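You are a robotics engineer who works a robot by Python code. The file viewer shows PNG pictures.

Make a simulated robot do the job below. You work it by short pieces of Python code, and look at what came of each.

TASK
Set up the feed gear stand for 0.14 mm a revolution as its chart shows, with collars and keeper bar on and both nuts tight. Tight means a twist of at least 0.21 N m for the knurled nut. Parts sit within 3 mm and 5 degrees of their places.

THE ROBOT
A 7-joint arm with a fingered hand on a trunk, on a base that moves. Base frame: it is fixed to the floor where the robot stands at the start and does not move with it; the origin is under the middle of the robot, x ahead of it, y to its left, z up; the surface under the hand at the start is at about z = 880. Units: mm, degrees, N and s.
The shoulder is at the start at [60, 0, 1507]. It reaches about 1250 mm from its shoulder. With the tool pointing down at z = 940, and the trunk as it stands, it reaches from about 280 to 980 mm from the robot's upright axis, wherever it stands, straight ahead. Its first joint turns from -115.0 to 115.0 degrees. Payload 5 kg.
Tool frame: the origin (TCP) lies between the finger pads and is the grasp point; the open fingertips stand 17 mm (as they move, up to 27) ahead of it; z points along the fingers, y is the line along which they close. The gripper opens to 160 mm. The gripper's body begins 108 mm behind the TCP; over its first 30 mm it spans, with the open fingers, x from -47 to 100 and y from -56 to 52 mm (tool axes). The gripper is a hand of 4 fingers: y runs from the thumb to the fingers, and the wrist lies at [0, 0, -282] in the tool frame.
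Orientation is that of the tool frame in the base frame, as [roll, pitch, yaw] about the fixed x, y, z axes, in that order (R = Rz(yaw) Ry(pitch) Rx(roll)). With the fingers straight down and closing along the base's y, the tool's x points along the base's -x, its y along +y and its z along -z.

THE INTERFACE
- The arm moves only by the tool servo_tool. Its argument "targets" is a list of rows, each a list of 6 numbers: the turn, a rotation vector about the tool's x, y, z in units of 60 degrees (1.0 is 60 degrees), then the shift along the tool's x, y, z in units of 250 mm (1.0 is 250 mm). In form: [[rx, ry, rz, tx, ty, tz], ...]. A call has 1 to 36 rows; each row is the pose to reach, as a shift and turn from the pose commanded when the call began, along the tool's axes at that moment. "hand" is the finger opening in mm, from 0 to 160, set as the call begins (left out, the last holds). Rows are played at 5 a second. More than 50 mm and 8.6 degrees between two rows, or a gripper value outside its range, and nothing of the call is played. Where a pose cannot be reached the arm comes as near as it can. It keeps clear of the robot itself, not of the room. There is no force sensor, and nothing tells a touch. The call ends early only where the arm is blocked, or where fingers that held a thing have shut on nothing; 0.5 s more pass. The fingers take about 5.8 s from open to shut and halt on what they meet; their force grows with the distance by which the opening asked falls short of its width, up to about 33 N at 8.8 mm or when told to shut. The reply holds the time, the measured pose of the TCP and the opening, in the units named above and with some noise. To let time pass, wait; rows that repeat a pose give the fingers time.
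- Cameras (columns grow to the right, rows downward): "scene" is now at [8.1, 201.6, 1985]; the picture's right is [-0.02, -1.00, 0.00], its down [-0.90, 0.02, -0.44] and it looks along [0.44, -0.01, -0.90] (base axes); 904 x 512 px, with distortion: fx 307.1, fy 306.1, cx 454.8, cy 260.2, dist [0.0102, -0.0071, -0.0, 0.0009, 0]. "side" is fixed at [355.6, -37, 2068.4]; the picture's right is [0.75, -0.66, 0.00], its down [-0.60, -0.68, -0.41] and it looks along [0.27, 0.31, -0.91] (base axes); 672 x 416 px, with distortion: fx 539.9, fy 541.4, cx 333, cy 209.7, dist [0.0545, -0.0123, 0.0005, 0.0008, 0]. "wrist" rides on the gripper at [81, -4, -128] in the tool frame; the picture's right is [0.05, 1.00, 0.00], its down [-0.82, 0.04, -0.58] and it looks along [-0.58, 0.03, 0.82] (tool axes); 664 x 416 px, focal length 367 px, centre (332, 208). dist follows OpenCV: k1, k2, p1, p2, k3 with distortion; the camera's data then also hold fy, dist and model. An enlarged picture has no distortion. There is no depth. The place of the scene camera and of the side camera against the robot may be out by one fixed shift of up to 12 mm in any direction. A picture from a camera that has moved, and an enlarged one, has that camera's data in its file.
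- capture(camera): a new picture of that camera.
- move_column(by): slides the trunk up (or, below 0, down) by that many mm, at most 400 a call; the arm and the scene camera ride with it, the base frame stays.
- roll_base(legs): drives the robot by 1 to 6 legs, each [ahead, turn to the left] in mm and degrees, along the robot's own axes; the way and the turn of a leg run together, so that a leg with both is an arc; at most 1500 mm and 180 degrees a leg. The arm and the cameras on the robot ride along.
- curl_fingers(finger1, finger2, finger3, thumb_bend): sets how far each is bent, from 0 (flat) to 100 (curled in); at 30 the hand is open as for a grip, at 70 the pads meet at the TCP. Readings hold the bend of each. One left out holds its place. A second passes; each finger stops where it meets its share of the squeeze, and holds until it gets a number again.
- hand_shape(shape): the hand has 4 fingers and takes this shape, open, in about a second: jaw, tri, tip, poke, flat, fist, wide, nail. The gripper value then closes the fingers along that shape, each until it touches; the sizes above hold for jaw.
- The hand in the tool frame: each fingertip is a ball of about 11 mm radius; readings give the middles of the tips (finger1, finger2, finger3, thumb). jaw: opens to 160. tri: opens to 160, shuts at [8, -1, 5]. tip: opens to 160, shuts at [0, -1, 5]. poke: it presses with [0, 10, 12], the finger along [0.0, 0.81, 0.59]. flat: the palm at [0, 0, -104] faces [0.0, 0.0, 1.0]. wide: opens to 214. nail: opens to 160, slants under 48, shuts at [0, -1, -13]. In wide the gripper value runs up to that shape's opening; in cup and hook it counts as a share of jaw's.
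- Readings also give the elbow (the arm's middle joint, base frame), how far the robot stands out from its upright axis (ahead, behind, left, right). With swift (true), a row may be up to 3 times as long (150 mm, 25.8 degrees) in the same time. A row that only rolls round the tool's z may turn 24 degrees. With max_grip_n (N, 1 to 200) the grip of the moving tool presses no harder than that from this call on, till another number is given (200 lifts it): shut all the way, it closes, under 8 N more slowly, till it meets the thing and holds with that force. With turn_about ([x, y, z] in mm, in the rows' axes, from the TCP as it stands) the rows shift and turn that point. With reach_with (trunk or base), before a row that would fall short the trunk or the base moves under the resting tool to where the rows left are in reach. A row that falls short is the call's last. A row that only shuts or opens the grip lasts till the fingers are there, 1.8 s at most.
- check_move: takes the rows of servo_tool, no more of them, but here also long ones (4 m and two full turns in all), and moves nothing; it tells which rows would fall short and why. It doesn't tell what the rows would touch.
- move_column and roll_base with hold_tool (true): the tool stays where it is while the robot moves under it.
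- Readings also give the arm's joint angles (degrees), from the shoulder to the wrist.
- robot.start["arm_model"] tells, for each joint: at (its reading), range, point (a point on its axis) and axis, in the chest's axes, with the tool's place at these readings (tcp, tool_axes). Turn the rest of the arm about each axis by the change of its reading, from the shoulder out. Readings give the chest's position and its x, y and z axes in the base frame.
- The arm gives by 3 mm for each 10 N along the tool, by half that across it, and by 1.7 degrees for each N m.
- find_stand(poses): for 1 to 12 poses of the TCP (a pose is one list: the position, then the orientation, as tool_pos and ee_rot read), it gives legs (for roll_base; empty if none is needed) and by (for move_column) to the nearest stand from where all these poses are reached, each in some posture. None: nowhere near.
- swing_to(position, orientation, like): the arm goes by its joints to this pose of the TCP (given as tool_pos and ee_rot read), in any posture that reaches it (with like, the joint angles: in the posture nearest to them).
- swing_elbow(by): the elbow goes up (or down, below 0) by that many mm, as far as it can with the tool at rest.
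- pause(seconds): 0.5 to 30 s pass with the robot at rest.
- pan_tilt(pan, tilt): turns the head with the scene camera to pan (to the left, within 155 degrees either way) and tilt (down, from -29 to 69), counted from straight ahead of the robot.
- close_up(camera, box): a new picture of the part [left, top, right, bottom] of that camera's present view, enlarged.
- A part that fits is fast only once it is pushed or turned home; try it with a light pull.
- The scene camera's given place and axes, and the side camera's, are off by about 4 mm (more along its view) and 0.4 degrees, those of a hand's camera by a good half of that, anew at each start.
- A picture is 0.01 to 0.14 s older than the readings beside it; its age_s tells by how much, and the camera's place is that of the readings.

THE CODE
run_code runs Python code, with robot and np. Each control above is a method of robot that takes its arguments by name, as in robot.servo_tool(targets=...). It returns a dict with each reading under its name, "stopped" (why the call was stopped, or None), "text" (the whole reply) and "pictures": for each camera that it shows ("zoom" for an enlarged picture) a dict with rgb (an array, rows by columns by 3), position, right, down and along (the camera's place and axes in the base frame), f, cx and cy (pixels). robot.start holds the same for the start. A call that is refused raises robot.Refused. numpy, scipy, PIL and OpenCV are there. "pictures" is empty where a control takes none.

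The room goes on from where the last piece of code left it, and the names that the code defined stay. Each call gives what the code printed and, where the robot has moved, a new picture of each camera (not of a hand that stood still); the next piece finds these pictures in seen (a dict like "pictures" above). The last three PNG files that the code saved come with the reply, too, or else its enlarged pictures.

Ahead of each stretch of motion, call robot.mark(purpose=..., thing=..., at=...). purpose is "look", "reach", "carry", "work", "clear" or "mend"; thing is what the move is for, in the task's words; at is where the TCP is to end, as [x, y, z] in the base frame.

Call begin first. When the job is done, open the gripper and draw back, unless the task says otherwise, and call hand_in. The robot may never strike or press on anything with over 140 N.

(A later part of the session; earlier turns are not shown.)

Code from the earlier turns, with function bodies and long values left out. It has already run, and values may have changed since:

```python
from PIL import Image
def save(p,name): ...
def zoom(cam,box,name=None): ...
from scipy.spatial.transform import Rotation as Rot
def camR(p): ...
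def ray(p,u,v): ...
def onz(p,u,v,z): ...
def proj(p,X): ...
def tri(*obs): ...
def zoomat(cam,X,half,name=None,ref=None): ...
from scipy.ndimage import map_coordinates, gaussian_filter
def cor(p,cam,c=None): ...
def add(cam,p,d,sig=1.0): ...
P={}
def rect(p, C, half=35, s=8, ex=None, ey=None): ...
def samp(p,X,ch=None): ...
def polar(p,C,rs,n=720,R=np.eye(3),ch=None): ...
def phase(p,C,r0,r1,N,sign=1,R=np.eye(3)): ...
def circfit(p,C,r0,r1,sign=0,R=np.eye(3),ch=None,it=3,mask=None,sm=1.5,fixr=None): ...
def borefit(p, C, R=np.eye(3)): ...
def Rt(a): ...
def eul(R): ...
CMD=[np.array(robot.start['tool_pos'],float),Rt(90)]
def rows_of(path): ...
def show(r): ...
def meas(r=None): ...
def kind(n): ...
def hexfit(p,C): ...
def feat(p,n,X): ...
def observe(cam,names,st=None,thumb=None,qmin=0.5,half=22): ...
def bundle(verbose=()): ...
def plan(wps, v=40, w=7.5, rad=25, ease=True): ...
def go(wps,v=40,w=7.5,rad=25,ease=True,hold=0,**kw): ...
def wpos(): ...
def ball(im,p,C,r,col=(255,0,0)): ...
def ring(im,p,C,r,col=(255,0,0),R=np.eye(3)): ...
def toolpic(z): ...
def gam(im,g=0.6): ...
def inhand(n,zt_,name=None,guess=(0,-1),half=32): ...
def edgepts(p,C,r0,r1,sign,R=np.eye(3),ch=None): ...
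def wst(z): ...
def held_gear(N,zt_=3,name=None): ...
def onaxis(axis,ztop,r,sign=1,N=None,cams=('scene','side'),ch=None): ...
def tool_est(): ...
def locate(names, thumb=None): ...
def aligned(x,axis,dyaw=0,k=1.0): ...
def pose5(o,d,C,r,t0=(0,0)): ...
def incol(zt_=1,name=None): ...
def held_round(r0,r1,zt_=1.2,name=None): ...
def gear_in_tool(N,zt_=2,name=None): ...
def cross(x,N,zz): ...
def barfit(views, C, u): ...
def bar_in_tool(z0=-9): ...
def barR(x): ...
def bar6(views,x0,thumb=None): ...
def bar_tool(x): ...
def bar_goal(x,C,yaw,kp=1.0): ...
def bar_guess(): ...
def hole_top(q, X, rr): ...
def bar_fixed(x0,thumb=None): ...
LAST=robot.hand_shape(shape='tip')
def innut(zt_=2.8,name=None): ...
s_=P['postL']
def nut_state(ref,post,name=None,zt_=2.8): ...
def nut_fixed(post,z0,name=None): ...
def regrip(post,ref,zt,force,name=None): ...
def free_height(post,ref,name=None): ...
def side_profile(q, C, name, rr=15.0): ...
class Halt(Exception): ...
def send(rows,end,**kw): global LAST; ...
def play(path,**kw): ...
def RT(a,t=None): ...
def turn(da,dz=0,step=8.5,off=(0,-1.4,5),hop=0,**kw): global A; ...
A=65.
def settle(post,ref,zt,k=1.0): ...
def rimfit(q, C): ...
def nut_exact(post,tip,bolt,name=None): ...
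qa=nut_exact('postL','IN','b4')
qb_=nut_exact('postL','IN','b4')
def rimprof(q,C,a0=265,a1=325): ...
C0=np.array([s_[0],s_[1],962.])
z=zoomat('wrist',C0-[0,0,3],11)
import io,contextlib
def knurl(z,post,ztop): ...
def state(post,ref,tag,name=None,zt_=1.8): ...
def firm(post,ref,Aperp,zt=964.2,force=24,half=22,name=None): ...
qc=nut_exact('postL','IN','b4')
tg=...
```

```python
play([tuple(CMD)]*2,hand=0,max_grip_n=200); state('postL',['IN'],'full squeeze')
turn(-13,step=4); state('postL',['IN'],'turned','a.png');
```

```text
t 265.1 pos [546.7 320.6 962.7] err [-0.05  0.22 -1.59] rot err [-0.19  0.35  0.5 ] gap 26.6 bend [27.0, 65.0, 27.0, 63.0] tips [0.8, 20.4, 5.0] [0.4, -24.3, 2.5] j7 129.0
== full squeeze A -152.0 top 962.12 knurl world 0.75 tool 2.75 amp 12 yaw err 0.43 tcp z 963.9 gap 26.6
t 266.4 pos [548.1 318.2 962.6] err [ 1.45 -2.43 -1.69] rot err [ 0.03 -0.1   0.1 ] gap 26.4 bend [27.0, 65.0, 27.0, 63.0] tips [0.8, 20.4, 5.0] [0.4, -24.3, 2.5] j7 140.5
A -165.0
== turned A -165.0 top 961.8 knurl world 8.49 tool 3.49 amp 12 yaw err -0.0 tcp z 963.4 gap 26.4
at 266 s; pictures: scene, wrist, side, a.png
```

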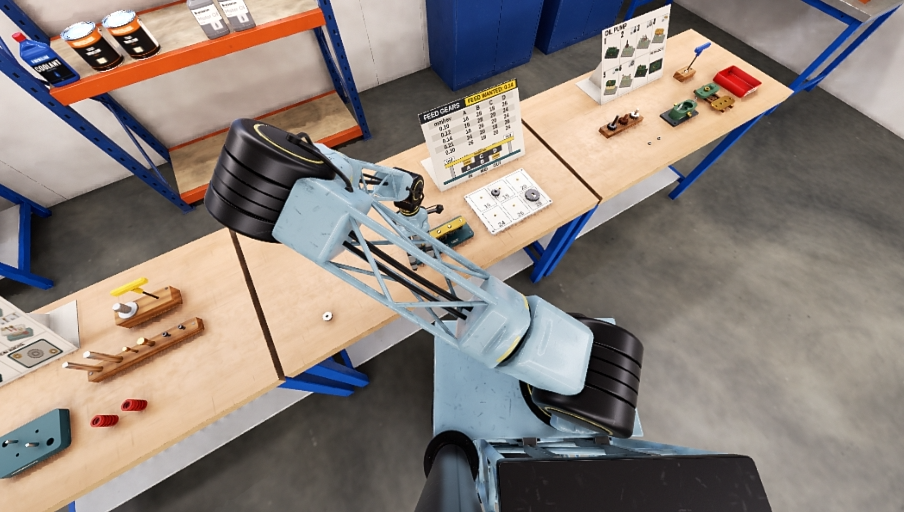

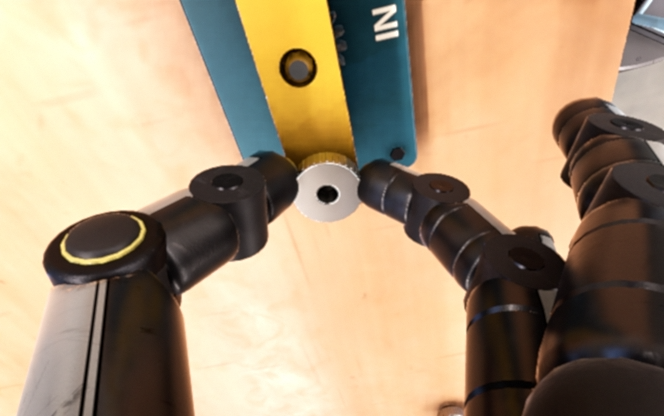

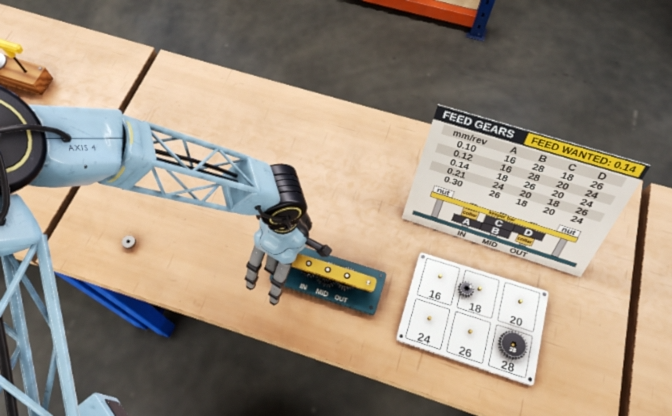

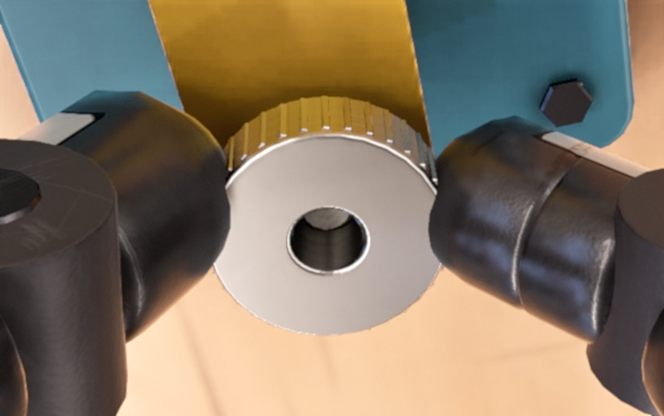

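```python
play([tuple(CMD)],hand=38); state('postL',['IN'],'open')
turn(29)
with contextlib.redirect_stdout(io.StringIO()): tg=settle('postL',['IN'],963.2,.7)
play([(tg,CMD[1])]*4,hand=0,max_grip_n=200); state('postL',['IN'],'gripped')
turn(-7,step=3); state('postL',['IN'],'turned')
turn(-8,step=3); state('postL',['IN'],'turned','a.png');
```

```text
t 268.0 pos [546.4 319.9 963. ] err [-0.25 -0.73 -1.29] rot err [ 0.12 -0.07 -0.1 ] gap 37.9 bend [6.0, 61.0, 7.0, 60.0] tips [0.5, 29.1, 6.2] [0.4, -31.2, 3.9] j7 140.9
== open A -165.0 top 962.74 knurl world 9.12 tool 4.12 amp 12 yaw err -0.29 tcp z 965.7 gap 37.9
t 269.5 pos [546.4 320.6 963.2] err [-0.55  0.5  -1.09] rot err [-0.14  0.14 -0.2 ] gap 38.2 bend [2.0, 61.0, 2.0, 61.0] tips [0.5, 29.1, 6.2] [0.4, -31.2, 3.9] j7 114.9
A -136.0
t 271.7 pos [546.6 320.6 963. ] err [-0.34  0.74 -0.61] rot err [-0.14  0.14 -0.5 ] gap 25.6 bend [24.0, 65.0, 24.0, 63.0] tips [-0.6, 21.4, 5.0] [0.6, -24.2, 4.5] j7 115.0
== gripped A -136.0 top 961.54 knurl world 9.13 tool 5.13 amp 12 yaw err -0.46 tcp z 962.4 gap 25.6
t 272.8 pos [546.3 320.7 963.1] err [-0.55  0.73 -0.51] rot err [-0.18  0.24  0.3 ] gap 25.5 bend [27.0, 65.0, 26.0, 63.0] tips [-0.6, 21.4, 5.0] [0.6, -24.2, 4.5] j7 120.7
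A -143.0
== turned A -143.0 top 962.01 knurl world 8.09 tool 1.09 amp 11 yaw err 0.35 tcp z 963.4 gap 25.5
t 273.8 pos [547.7 319.1 960.9] err [ 0.95 -1.01 -2.71] rot err [-0.14  0.04  0.7 ] gap 25.5 bend [27.0, 65.0, 26.0, 63.0] tips [-0.6, 21.4, 5.0] [0.6, -24.2, 4.5] j7 127.9
A -151.0
== turned A -151.0 top 961.22 knurl world 7.5 tool 8.5 amp 14 yaw err 0.5 tcp z 962.0 gap 25.5
at 274 s; pictures: scene, wrist, side, a.png
```

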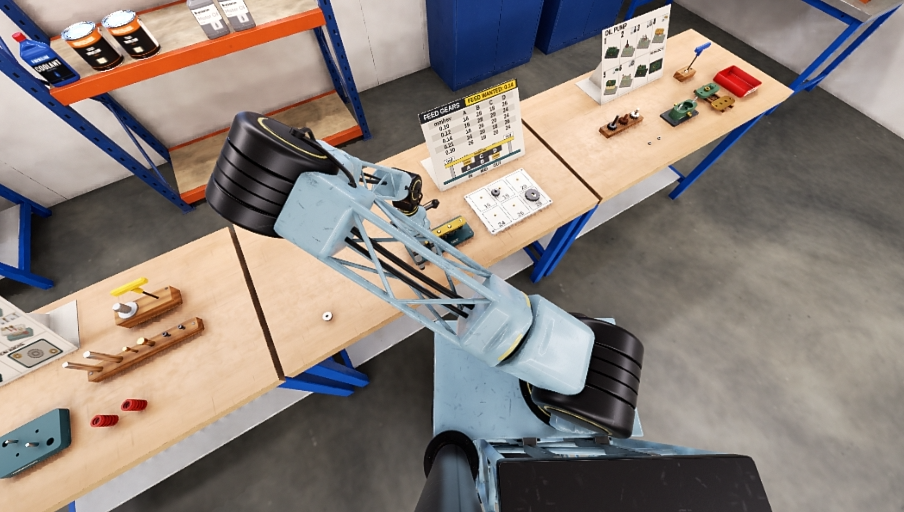

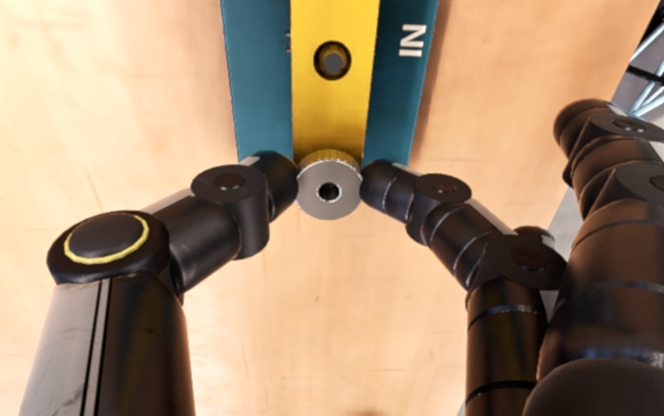

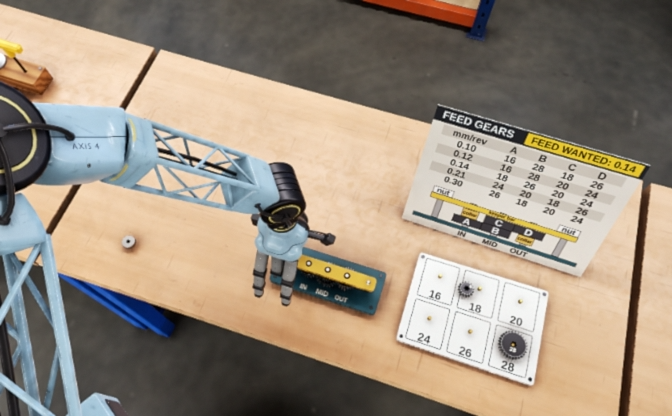

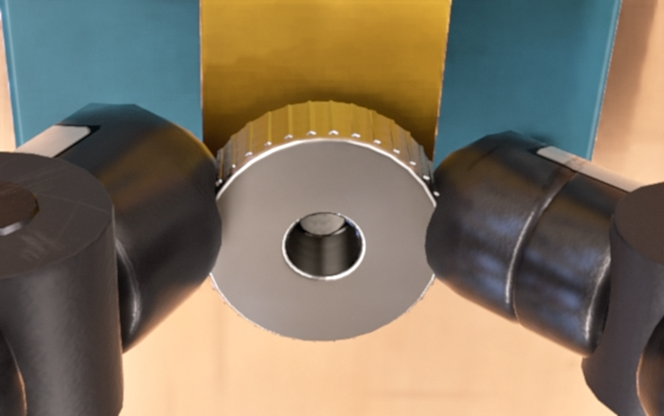

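```python
robot.mark(purpose='clear',thing='first knurled nut',at=[546,321,1010])
play([tuple(CMD)],hand=40); state('postL',['IN'],'open')
c=P['nut1']; A=60.; Rg=Rt(A)
robot.mark(purpose='reach',thing='second knurled nut',at=[float(c[0]),float(c[1]),898])
go([(CMD[0]+[0,0,50],Rt(-146)),([c[0]+1,c[1],990],Rt(45)),([c[0]+1,c[1],930],Rg)],v=24,w=8.3,rad=25)
p,R=tool_est(); z=zoomat('wrist',c-[0,0,5],24,'a.png'); q=wst(z); o=circfit(q,c,2,8.5,1); print(o,o[0]-p)
zoomat('side',P['MID'],80,'b.png'); nut_fixed('postL',962)
```

```text
t 275.3 pos [546.3 320.3 962.2] err [-0.45  0.19 -1.41] rot err [-0.18  0.13 -0.2 ] gap 41.3 bend [4.0, 60.0, 3.0, 60.0] tips [0.1, 29.5, 6.1] [-0.3, -33.0, 3.6] j7 128.5
== open A -151.0 top 961.44 knurl world 8.47 tool 9.47 amp 13 yaw err -0.12 tcp z 962.0 gap 41.3
t 278.2 pos [ 482.5  397.5 1007.3] err [ 178.49 -215.33   77.3 ] rot err [ -0.13   0.58 108.8 ] gap 41.3 bend [2.0, 60.0, 1.0, 60.0] tips [0.1, 29.5, 6.1] [-0.3, -33.0, 3.6] j7 172.8
tool est - cmd [ 176.15 -214.75   76.56] [ -0.15   0.33 108.71]
(array([302.43, 615.17, 895.13]), np.float64(4.972483459951989), np.float64(0.17222222222222222)) [-177.74  217.08 -111.43]
scene top z 961.75 side [-0.05  0.22] 14.37 0.67
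side top z 961.47 side [-0.05  0.02] 14.58 0.73
at 278 s; pictures: scene, wrist, side, a.png, b.png
```

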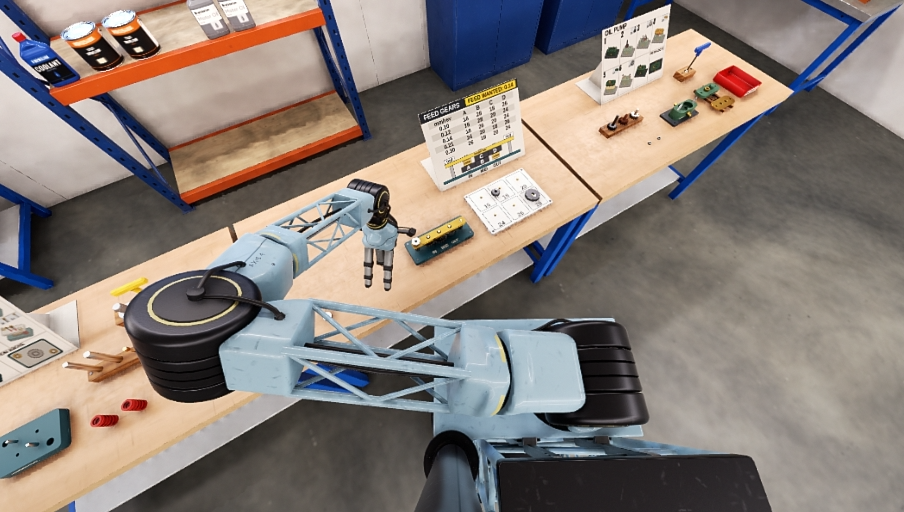

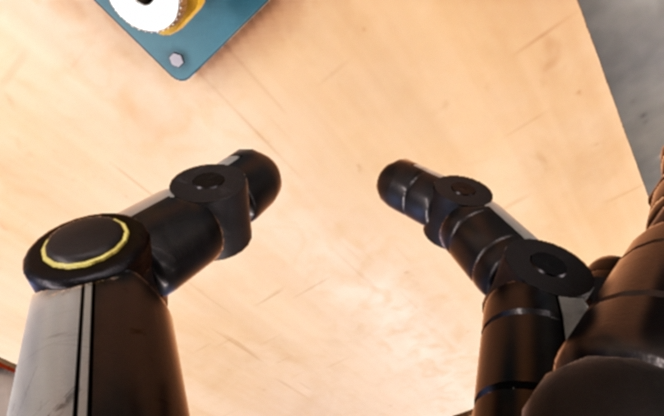

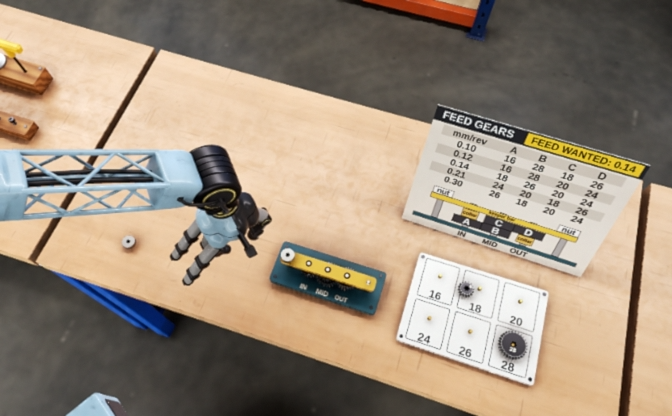

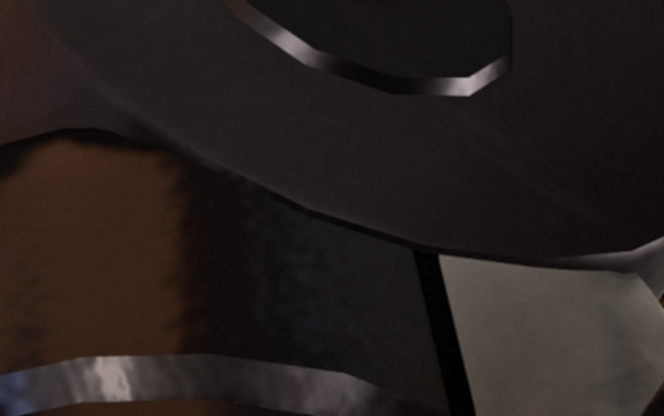

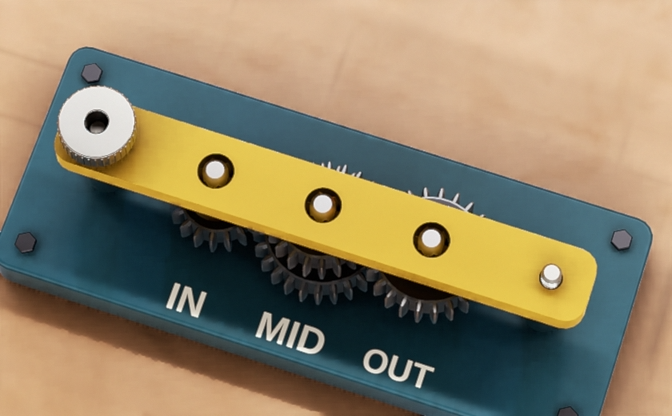

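```python
print(LAST['text']); print(robot.check_move(targets=[[0,0,0,0,0,0]])['text'])
```

```text
time: 278.2
tool_pos: [482.5, 397.5, 1007.3]
ee_rot: [179.9, -0.5, -101.2]
finger_gap: 41.3
shape: tip
bend: [2.0, 60.0, 1.0, 60.0]
fingertips: [[29.4, 124.2, -15.0], [0.1, 29.5, 6.1], [-29.2, 125.0, -14.7], [-0.3, -33.0, 3.6]]
joint angles: [-89.8, 72.7, -61.1, 114.5, 84.2, 57.1, 172.8]
elbow: [98.9, 484.3, 1535.8]
out of reach, approached as far as the arm can: row 9 (row 9: joint 7 at its end (1 is at the shoulder); short by 5.0 mm and 2.0 degrees)
joints allow a turn about the tool's z of: [0.0, -360.0]
trunk travel left (down, up): [-762.0, 228.0]
robot x, y, heading: [0.7, -3.7, -0.1]
stands out: [567.0, 310.0, 566.0, 350.0]
chest position: [0.1, 1.2, 1407.2]
chest axes: [[1.0, -0.0022, 0.0001], [0.0022, 1.0, -0.0005], [-0.0001, 0.0005, 1.0]]
head pan, tilt: [-1.4, 63.8]
every row is in reach
fingertips at the last pose, as now bent (base frame): [[354.0, 393.0, 1022.0], [452.0, 404.0, 1000.0], [365.0, 452.0, 1021.0], [514.0, 392.0, 1002.0]]
at 278 s; pictures: scene, wrist, side
```

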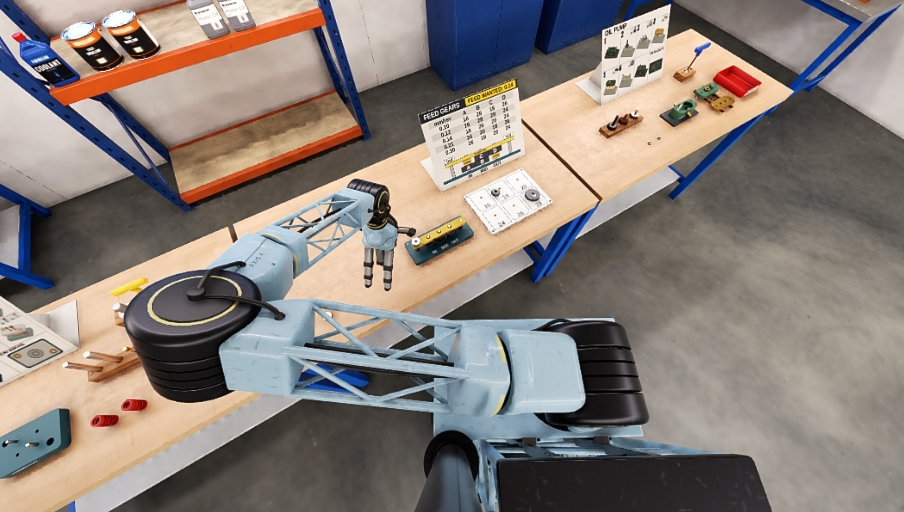

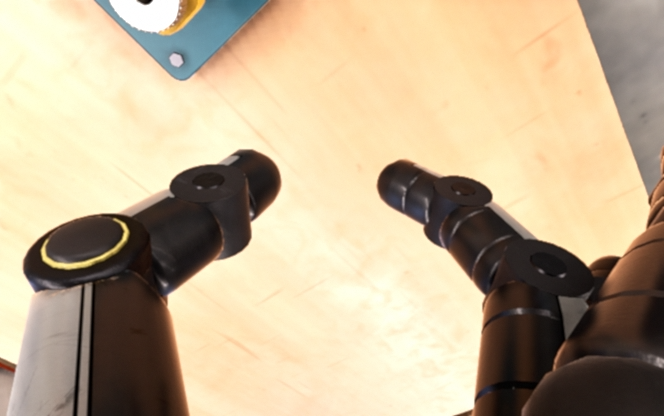

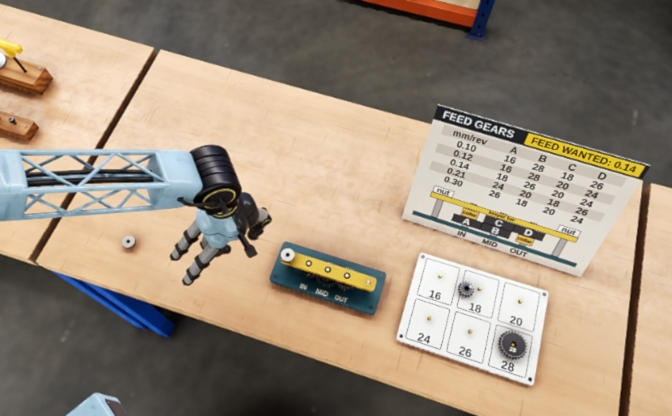

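```python
import re,ast
def sync():
    rng=np.random.default_rng(1); D=[]; tips=np.array(LAST['fingertips'])
    for i in range(12):
        t=rng.normal(size=3); t*=800/np.linalg.norm(t); row=[0.,0.,float(rng.uniform(-3,3))]+list(map(float,t/250))
        tx=robot.check_move(targets=[row])['text']; mm=re.search(r'base frame\): (\[\[.*\]\])',tx)
        if mm: D.append((Rot.from_rotvec([0,0,np.radians(row[2]*60)]).apply(tips)+t,np.array(ast.literal_eval(mm.group(1)))))
    a=np.vstack([d[0] for d in D]); b=np.vstack([d[1] for d in D]); R,_=Rot.align_vectors(b-b.mean(0),a-a.mean(0)); p=b.mean(0)-R.apply(a.mean(0))
    e=np.abs(R.apply(a)+p-b).max(); print('cmd',p,R.as_euler('xyz',degrees=True),'res',round(e,2)); assert e<2.5
    CMD[0],CMD[1]=p,R.as_matrix()
sync()
def rows_of(path):
    p0,R0=CMD; rows=[]; prev=np.zeros(3)
    for p,R in path:
        v=Rot.from_matrix(R0.T@R).as_rotvec(); n=np.linalg.norm(v)
        if n>1e-6: v=min([v*(n+2*np.pi*k)/n for k in(-1,0,1)],key=lambda w:np.linalg.norm(w-prev))
        prev=v; rows.append(list(map(float,np.concatenate([np.degrees(v)/60,R0.T@(np.array(p)-p0)/250]))))
    return rows
_send=send
def send(rows,end,**kw):
    r=_send(rows,end,**kw)
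    if 'out of reach' in r['text']: print(r['text']); raise Halt('short')
    return r
path=plan([([420,480,1005],Rt(-105)),([355,555,995],Rt(-20)),([c[0]+.5,c[1],975],Rt(45)),([c[0]+.5,c[1],930],Rg)],v=24,w=8.3,rad=25)
t=robot.check_move(targets=rows_of(path))['text']; print(len(path),t)
if t.startswith('every'):
    play(path)
    p,R=tool_est(); z=zoomat('wrist',c-[0,0,5],24,'a.png'); q=wst(z); o=circfit(q,c,2,8.5,1); print(o,o[0]-p)
```

```text
cmd [ 481.77  398.53 1006.65] [ 179.99   -0.06 -101.28] res 1.19
33 every row is in reach
fingertips at the last pose, as now bent (base frame): [[340.0, 735.0, 945.0], [319.0, 639.0, 924.0], [392.0, 706.0, 945.0], [287.0, 584.0, 926.0]]
t 285.1 pos [303.5 612.5 929.1] err [-0.01 -0.33 -0.9 ] rot err [-0.05 -0.09 -0.1 ] gap 41.3 bend [2.0, 60.0, 1.0, 60.0] tips [0.1, 29.5, 6.1] [-0.3, -33.0, 3.6] j7 -38.5
tool est - cmd [-0.03 -1.71 -0.43] [ 0.02 -0.14  0.  ]
(array([302.4 , 612.42, 895.13]), np.float64(4.688403763506252), np.float64(0.9333333333333333)) [ -1.08   1.29 -34.44]
at 285 s; pictures: scene, wrist, side, a.png
```

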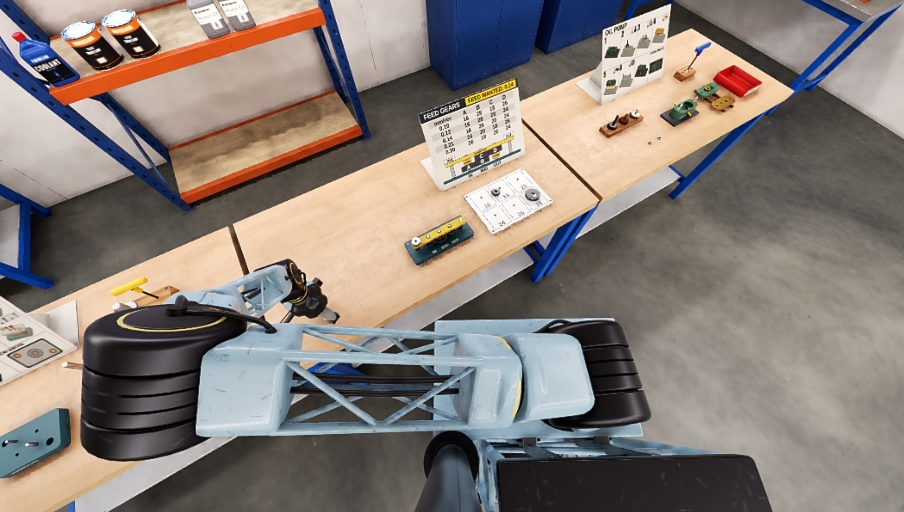

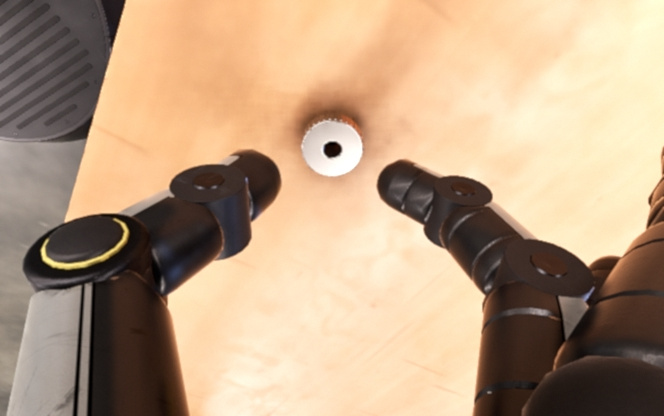

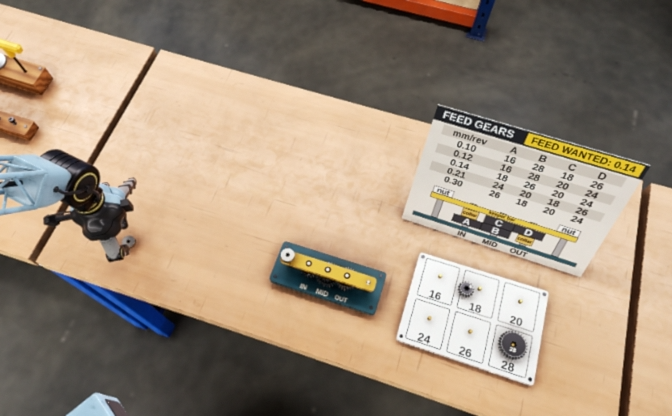

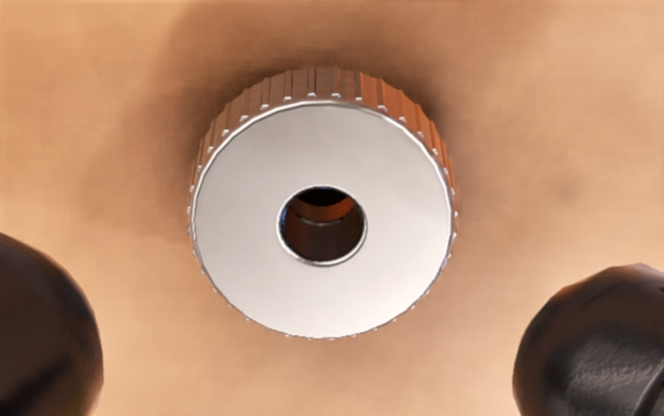

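```python
tg=np.append(CMD[0][:2]+(o[0]-p)[:2],899.0)+Rg@[0,1.3,0]
go([(tg+[0,0,18],Rg),(tg,Rg)],v=11)
o,_=innut(3.6)
tg=tg+Rg@[np.clip(o[0][0],-2,2),np.clip(o[0][1]+1.4,-2,2),1.8]
r=play([(tg,Rg)]*5,hand=0,max_grip_n=8); o,zn0=innut(name='b.png')
assert 24<r['finger_gap']<32 and abs(o[0][0])<2
robot.mark(purpose='carry',thing='second knurled nut onto the right post',at=[638.7,161.6,969])
r=go([(CMD[0]+[0,0,24],Rg)],v=8); o,_=innut()
assert 24<r['finger_gap']<32 and abs(o[0][0])<2.5 and abs(o[1]-4.7)<.2
A=200.; Rp=Rt(A); s_=P['postR']; pt=np.array([s_[0],s_[1],0])-Rp@[o[0][0],o[0][1],0]
path=plan([(CMD[0]+[0,0,84],Rt(70)),([470,390,1008],Rt(135)),(pt+[0,0,1004],Rp),(pt+[0,0,978],Rp)],v=32,w=7.5,rad=30)
t=robot.check_move(targets=rows_of(path))['text']; print(len(path),t); assert t.startswith('every')
play(path)
C,X,z=nut_state(['OUT','MID','IN'],'postR','a.png'); print([l for l in LAST['text'].split('\n') if 'allow' in l]); nut_fixed('postR',C[2],'c.png')
```

```text
t 286.6 pos [302.7 614.9 899.1] err [-0.38 -0.35  0.1 ] rot err [-0.05 -0.09  0.1 ] gap 41.3 bend [2.0, 60.0, 1.0, 60.0] tips [0.1, 29.5, 6.1] [-0.3, -33.0, 3.6] j7 -38.6
nut in tool [-0.52 -1.59  3.6 ] 4.66 0.88
t 288.1 pos [302.9 614.1 898.6] err [-0.53 -0.73  1.4 ] rot err [-0.22  0.01  0.1 ] gap 28.1 bend [9.0, 65.0, 8.0, 62.0] tips [-0.4, 21.1, 5.8] [-0.1, -27.5, 4.4] j7 -38.5
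nut in tool [-0.1  -1.73  2.8 ] 4.65 0.88
t 289.7 pos [303.1 613.2 919.8] err [-0.33 -1.63 -1.4 ] rot err [-0.19 -0.12  0.1 ] gap 27.1 bend [27.0, 64.0, 23.0, 63.0] tips [-0.4, 21.1, 5.8] [-0.4, -25.8, 3.9] j7 -38.4
nut in tool [ 0.01 -1.35  2.8 ] 4.69 0.87
24 every row is in reach
fingertips at the last pose, as now bent (base frame): [[558.0, 100.0, 974.0], [617.0, 154.0, 972.0], [534.0, 155.0, 976.0], [662.0, 170.0, 974.0]]
t 294.9 pos [638.2 160.4 977.1] err [ 0.73 -0.76 -0.9 ] rot err [-0.06 -0.13 -0.1 ] gap 27.1 bend [27.0, 64.0, 26.0, 63.0] tips [-0.4, 21.1, 5.8] [-0.4, -25.8, 3.9] j7 -157.0
OUT [-0.39  0.83] 3.57 0.81
MID [-0.53  1.2 ] 3.68 0.82
IN [-0.66  1.38] 3.53 0.77
station [ 0.01 -0.67  0.62  0.01  0.   -0.  ] res [ 0.01 -0.06 -0.01  0.06 -0.    0.  ]
tool est - cmd [-0.75 -0.48 -0.25] [ 0.1   0.02 -0.19]
nut in tool [ 0.03 -1.24  2.8 ] 4.66 0.92
nut (nominal depth) [ -0.84  -0.53 974.95]  if on axis: top z 974.65 side [-0.91 -0.36]
["joints allow a turn about the tool's z of: [360.0, -40.0]"]
scene top z 973.84 side [0.07 1.17] 13.43 0.12
side top z 974.35 side [-0.38  0.52] 13.69 0.1
at 295 s; pictures: scene, wrist, side, b.png, a.png, c.png
```

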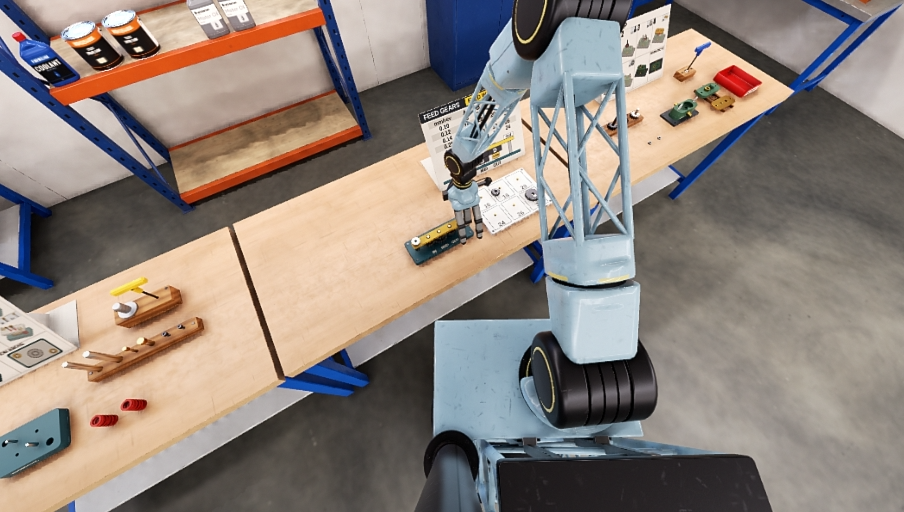

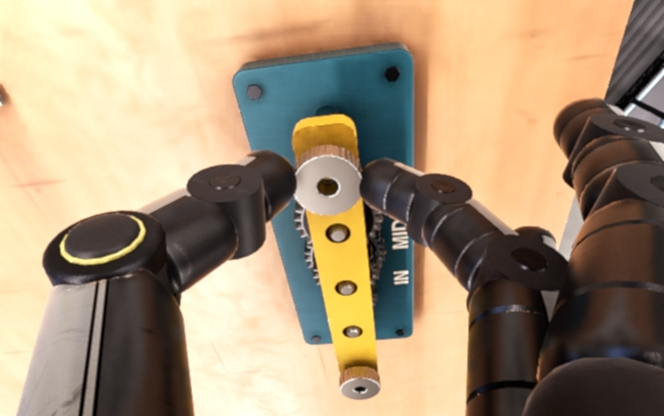

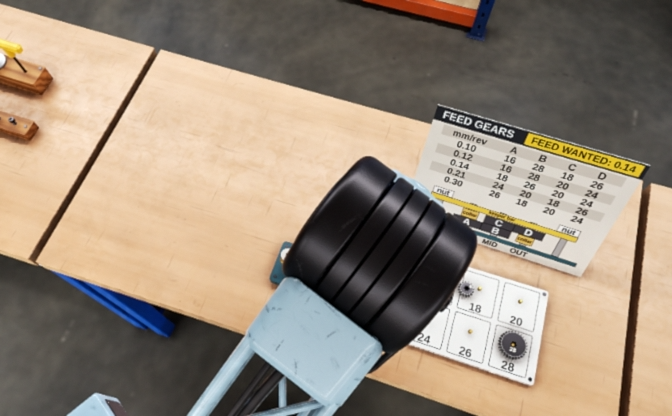

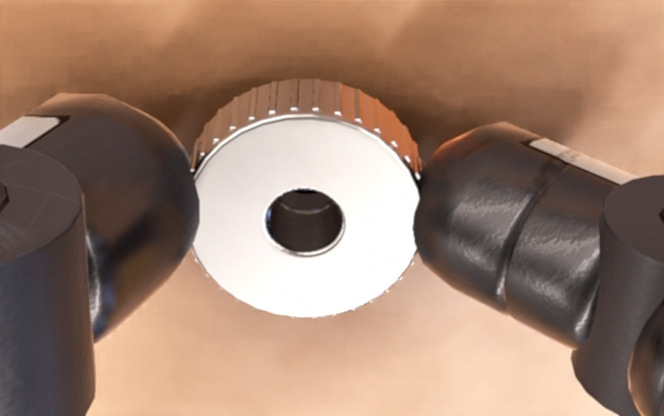

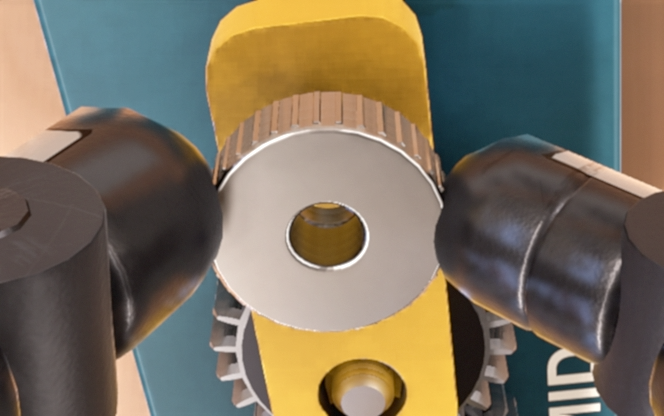

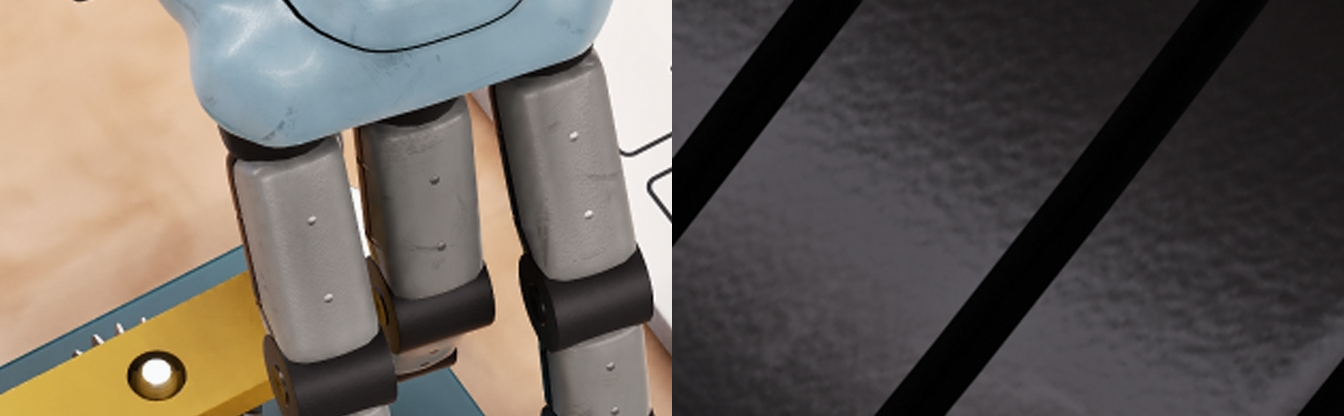

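```python
REF=['OUT','MID','IN']
p0=CMD[0]+np.append((s_-C)[:2],970.4-C[2])
go([(p0,Rp)],v=2.5)
C,X,_=nut_state(REF,'postR')
e=(s_-C)[:2]
if np.linalg.norm(e)<1.4:
    go([(CMD[0]+[e[0],e[1],-.6],Rp),(CMD[0]+[e[0],e[1],965.4-C[2]],Rp)],v=1.3,rad=.2)
    C,X,_=nut_state(REF,'postR','a.png'); print(CMD[0])
print(robot.check_move(targets=[[0,0,k*30/60,0,0,0] for k in range(1,14)])['text'])
```

```text
t 295.9 pos [638.8 162.1 974. ] err [0.49 0.42 0.55] rot err [-0.06 -0.13 -0.1 ] gap 27.1 bend [27.0, 64.0, 26.0, 63.0] tips [-0.4, 21.1, 5.8] [-0.4, -25.8, 3.9] j7 -153.6
OUT [ 1.33 -0.22] 3.56 0.83
MID [ 1.3  -0.15] 3.66 0.77
IN [ 1.22 -0.04] 3.59 0.73
station [ 1.11  0.58  0.61  0.    0.01 -0.  ] res [ 0.03 -0.04  0.03 -0.02 -0.03  0.04]
tool est - cmd [-0.44  0.16  0.36] [ 0.08 -0.04 -0.2 ]
nut in tool [ 0.02 -1.24  2.8 ] 4.65 1.0
nut (nominal depth) [  0.3    0.64 971.01]  if on axis: top z 971.8 side [0.48 0.19]
t 297.4 pos [638.5 161.  969.3] err [ 0.49 -0.04  1.46] rot err [ 0.07 -0.19 -0.2 ] gap 27.4 bend [27.0, 65.0, 26.0, 63.0] tips [-0.4, 21.1, 5.8] [-0.4, -25.8, 3.9] j7 -153.4
OUT [0.9  0.76] 3.54 0.81
MID [0.77 0.95] 3.53 0.82
IN [0.69 0.99] 3.55 0.71
station [ 1.07 -0.24  0.33  0.    0.    0.  ] res [ 0.06 -0.02 -0.01  0.05 -0.03 -0.02]
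tool est - cmd [-0.56  0.11  1.26] [ 0.11 -0.06 -0.18]
nut in tool [-0.38 -1.39  2.8 ] 4.68 0.99
nut (nominal depth) [ -0.1    0.37 966.3 ]  if on axis: top z 966.92 side [0.04 0.01]
[638.01 161.04 967.84]
every row is in reach
fingertips at the last pose, as now bent (base frame): [[539.0, 148.0, 964.0], [616.0, 165.0, 962.0], [549.0, 207.0, 963.0], [664.0, 157.0, 964.0]]
at 297 s; pictures: scene, wrist, side, a.png
```

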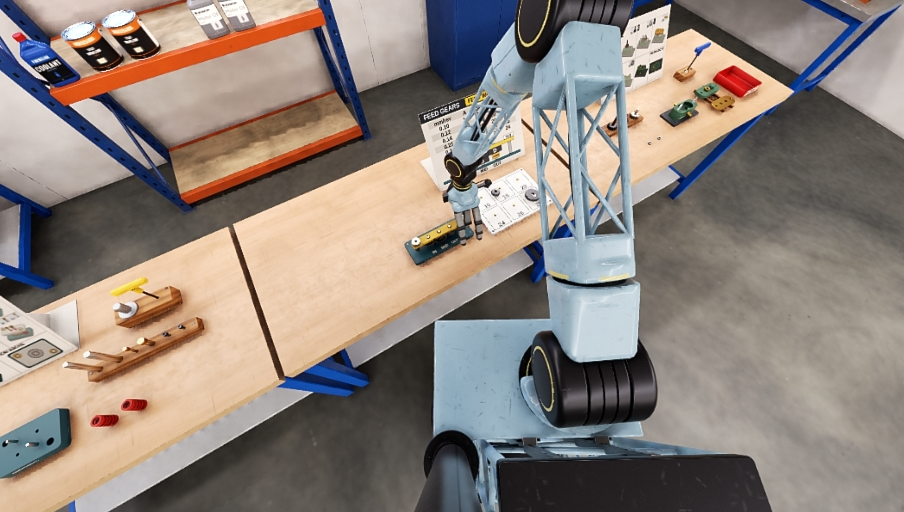

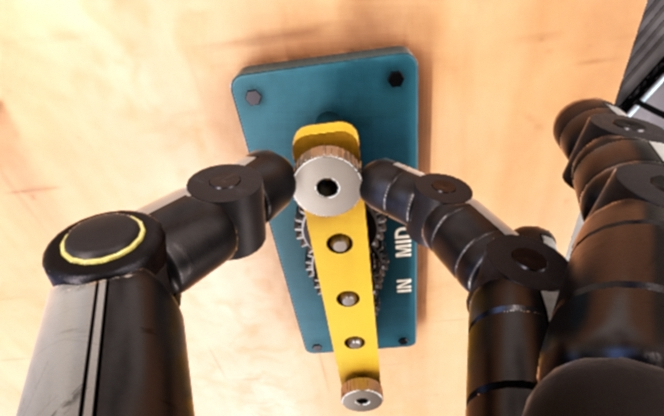

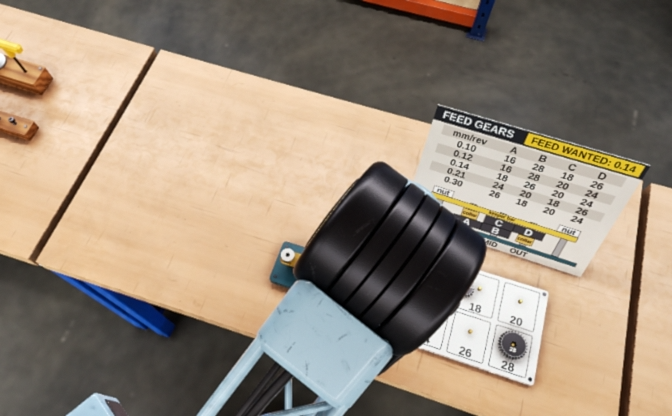

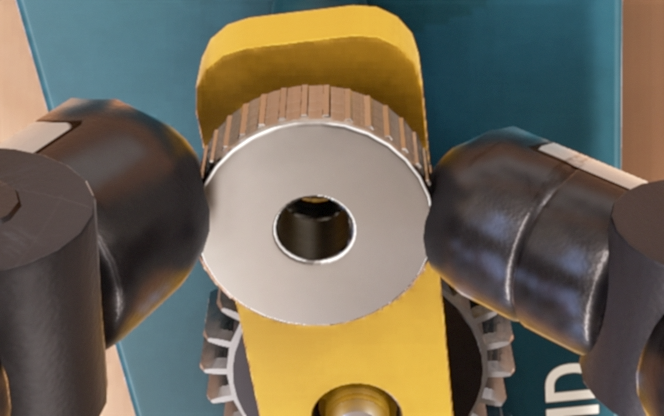

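```python
robot.mark(purpose='work',thing='second knurled nut, screw it down',at=[638.7,161.6,967])
turn(-170,step=12,off=(-.1,-1.35,5)); a=state('postR',['OUT'],'half','a.png',2.8)
assert a['p'][2]>967.3 and 965<a['z']<967.6
turn(-225,dz=.2,step=14,off=(-.1,-1.35,5)); a=state('postR',REF,'end','b.png',2.8)
assert 964.8<a['z']<966.4
play([tuple(CMD)],hand=40); a=state('postR',REF,'open','c.png',2.8)
```

```text
t 301.0 pos [640.2 162.4 968.2] err [-0.16  0.04  0.36] rot err [ 0.22  0.01 -0.  ] gap 27.9 bend [27.0, 65.0, 26.0, 63.0] tips [-0.4, 21.1, 5.8] [-0.4, -25.8, 3.9] j7 -44.5
A 30.0
== half A 30.0 top 966.51 knurl world 9.37 tool 9.37 amp 3 yaw err -0.13 tcp z 969.2 gap 27.9
t 305.0 pos [639.3 160.6 968.1] err [ 1.39 -1.25  0.06] rot err [ 0.15  0.17 -0.2 ] gap 25.2 bend [27.0, 64.0, 27.0, 63.0] tips [-0.4, 21.1, 5.8] [-0.4, -25.8, 3.9] j7 151.7
A -195.0
== end A -195.0 top 964.81 knurl world 6.19 tool 1.19 amp 15 yaw err -0.33 tcp z 969.5 gap 25.2
t 306.8 pos [637.8 162.9 968.1] err [-0.11  1.05  0.06] rot err [0.05 0.19 0.  ] gap 38.8 bend [3.0, 60.0, 2.0, 60.0] tips [-0.5, 30.7, 7.0] [0.1, -33.0, 4.1] j7 151.5
== open A -195.0 top 965.26 knurl world 6.13 tool 1.13 amp 17 yaw err -0.08 tcp z 968.4 gap 38.8
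at 307 s; pictures: scene, wrist, side, a.png, b.png, c.png
```

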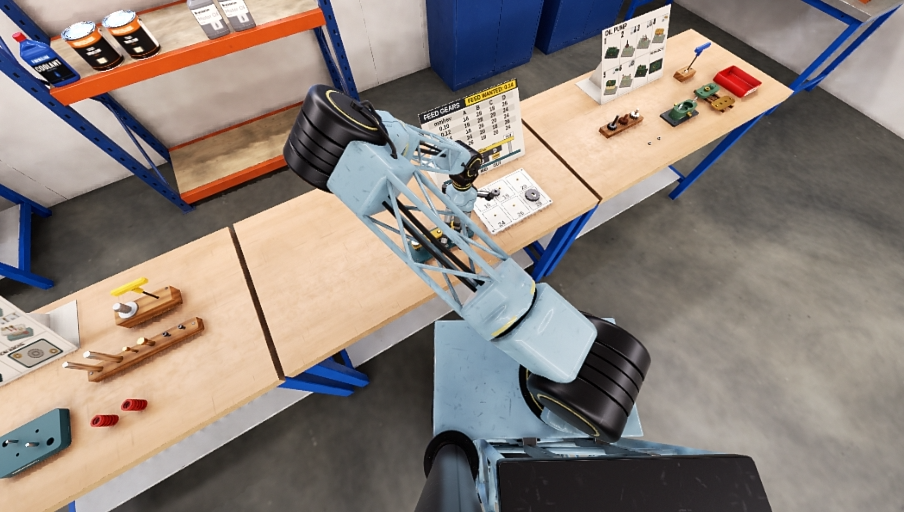

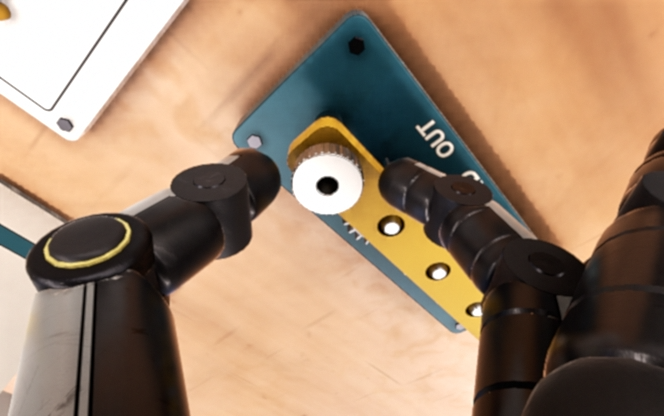

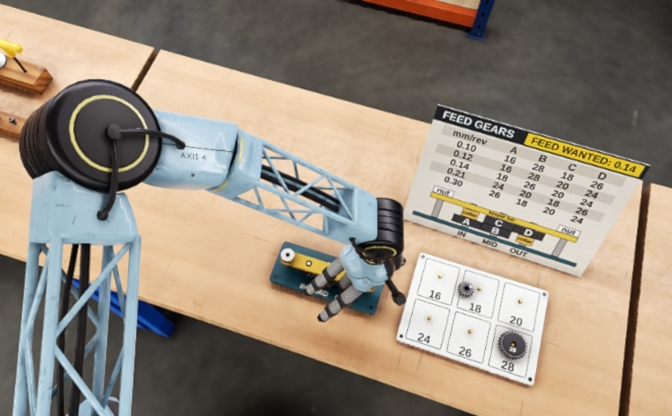

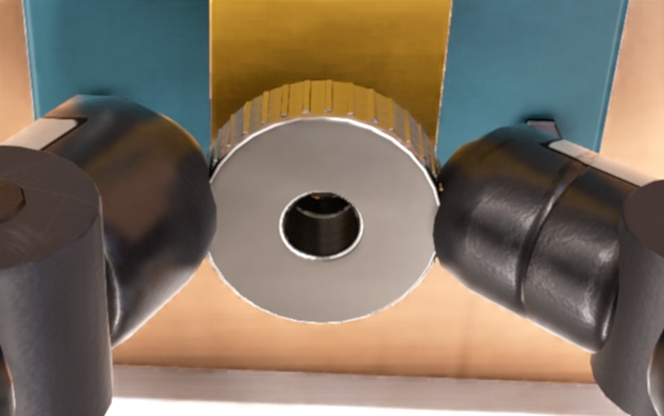

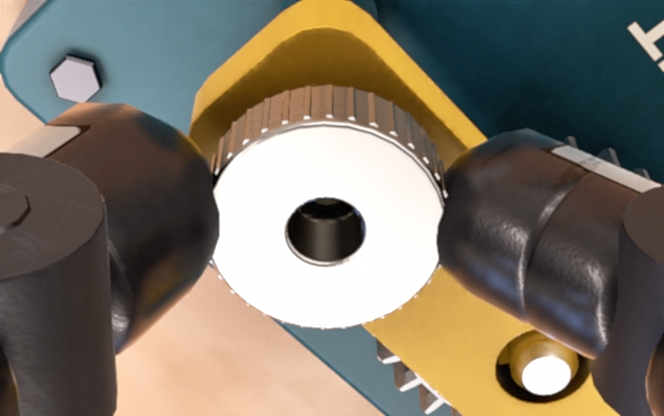

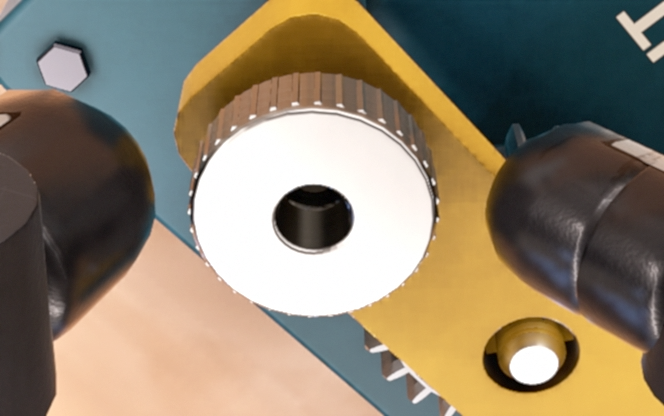

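```python
def long_stroke(A0,A1,zt,ref0,ref1,dz=0):
    turn(A0-A,step=22,hop=7,hand=44)
    tg=settle('postR',ref0,zt,.8)
    play([(tg,CMD[1])]*4,hand=0,max_grip_n=8); a=state('postR',ref0,'gripped',None,3.5)
    assert a['p'][2]>967.0 and 23<LAST['finger_gap']<31
    turn(A1-A,dz=dz,step=14); b=state('postR',ref1,'end','a.png',3.8)
    print('lag',round((b['tool']-a['tool']+2)%10-2,2)); return b
b=long_stroke(200,-195,968.0,REF,['OUT','MID'],-.2)
play([tuple(CMD)],hand=40); a=state('postR',['OUT','MID'],'open','c.png',3.8)
```

```text
Traceback (most recent call last):
  File "code97", line 3, in long_stroke
    turn(A0-A,step=22,hop=7,hand=44)
    ~~~~^^^^^^^^^^^^^^^^^^^^^^^^^^^^
  File "code76", line 25, in turn
    r=send(rows,path[-1],**kw); A+=da; print('A',A); return r
  File "code93", line 22, in send
    r=_send(rows,end,**kw)
  File "code76", line 5, in send
    r=robot.servo_tool(targets=rows,**kw); LAST=r; p,R=meas(r)
Refused: row 1 steps farther than a row can; nothing moved
at 307 s; pictures: scene, wrist, side
```

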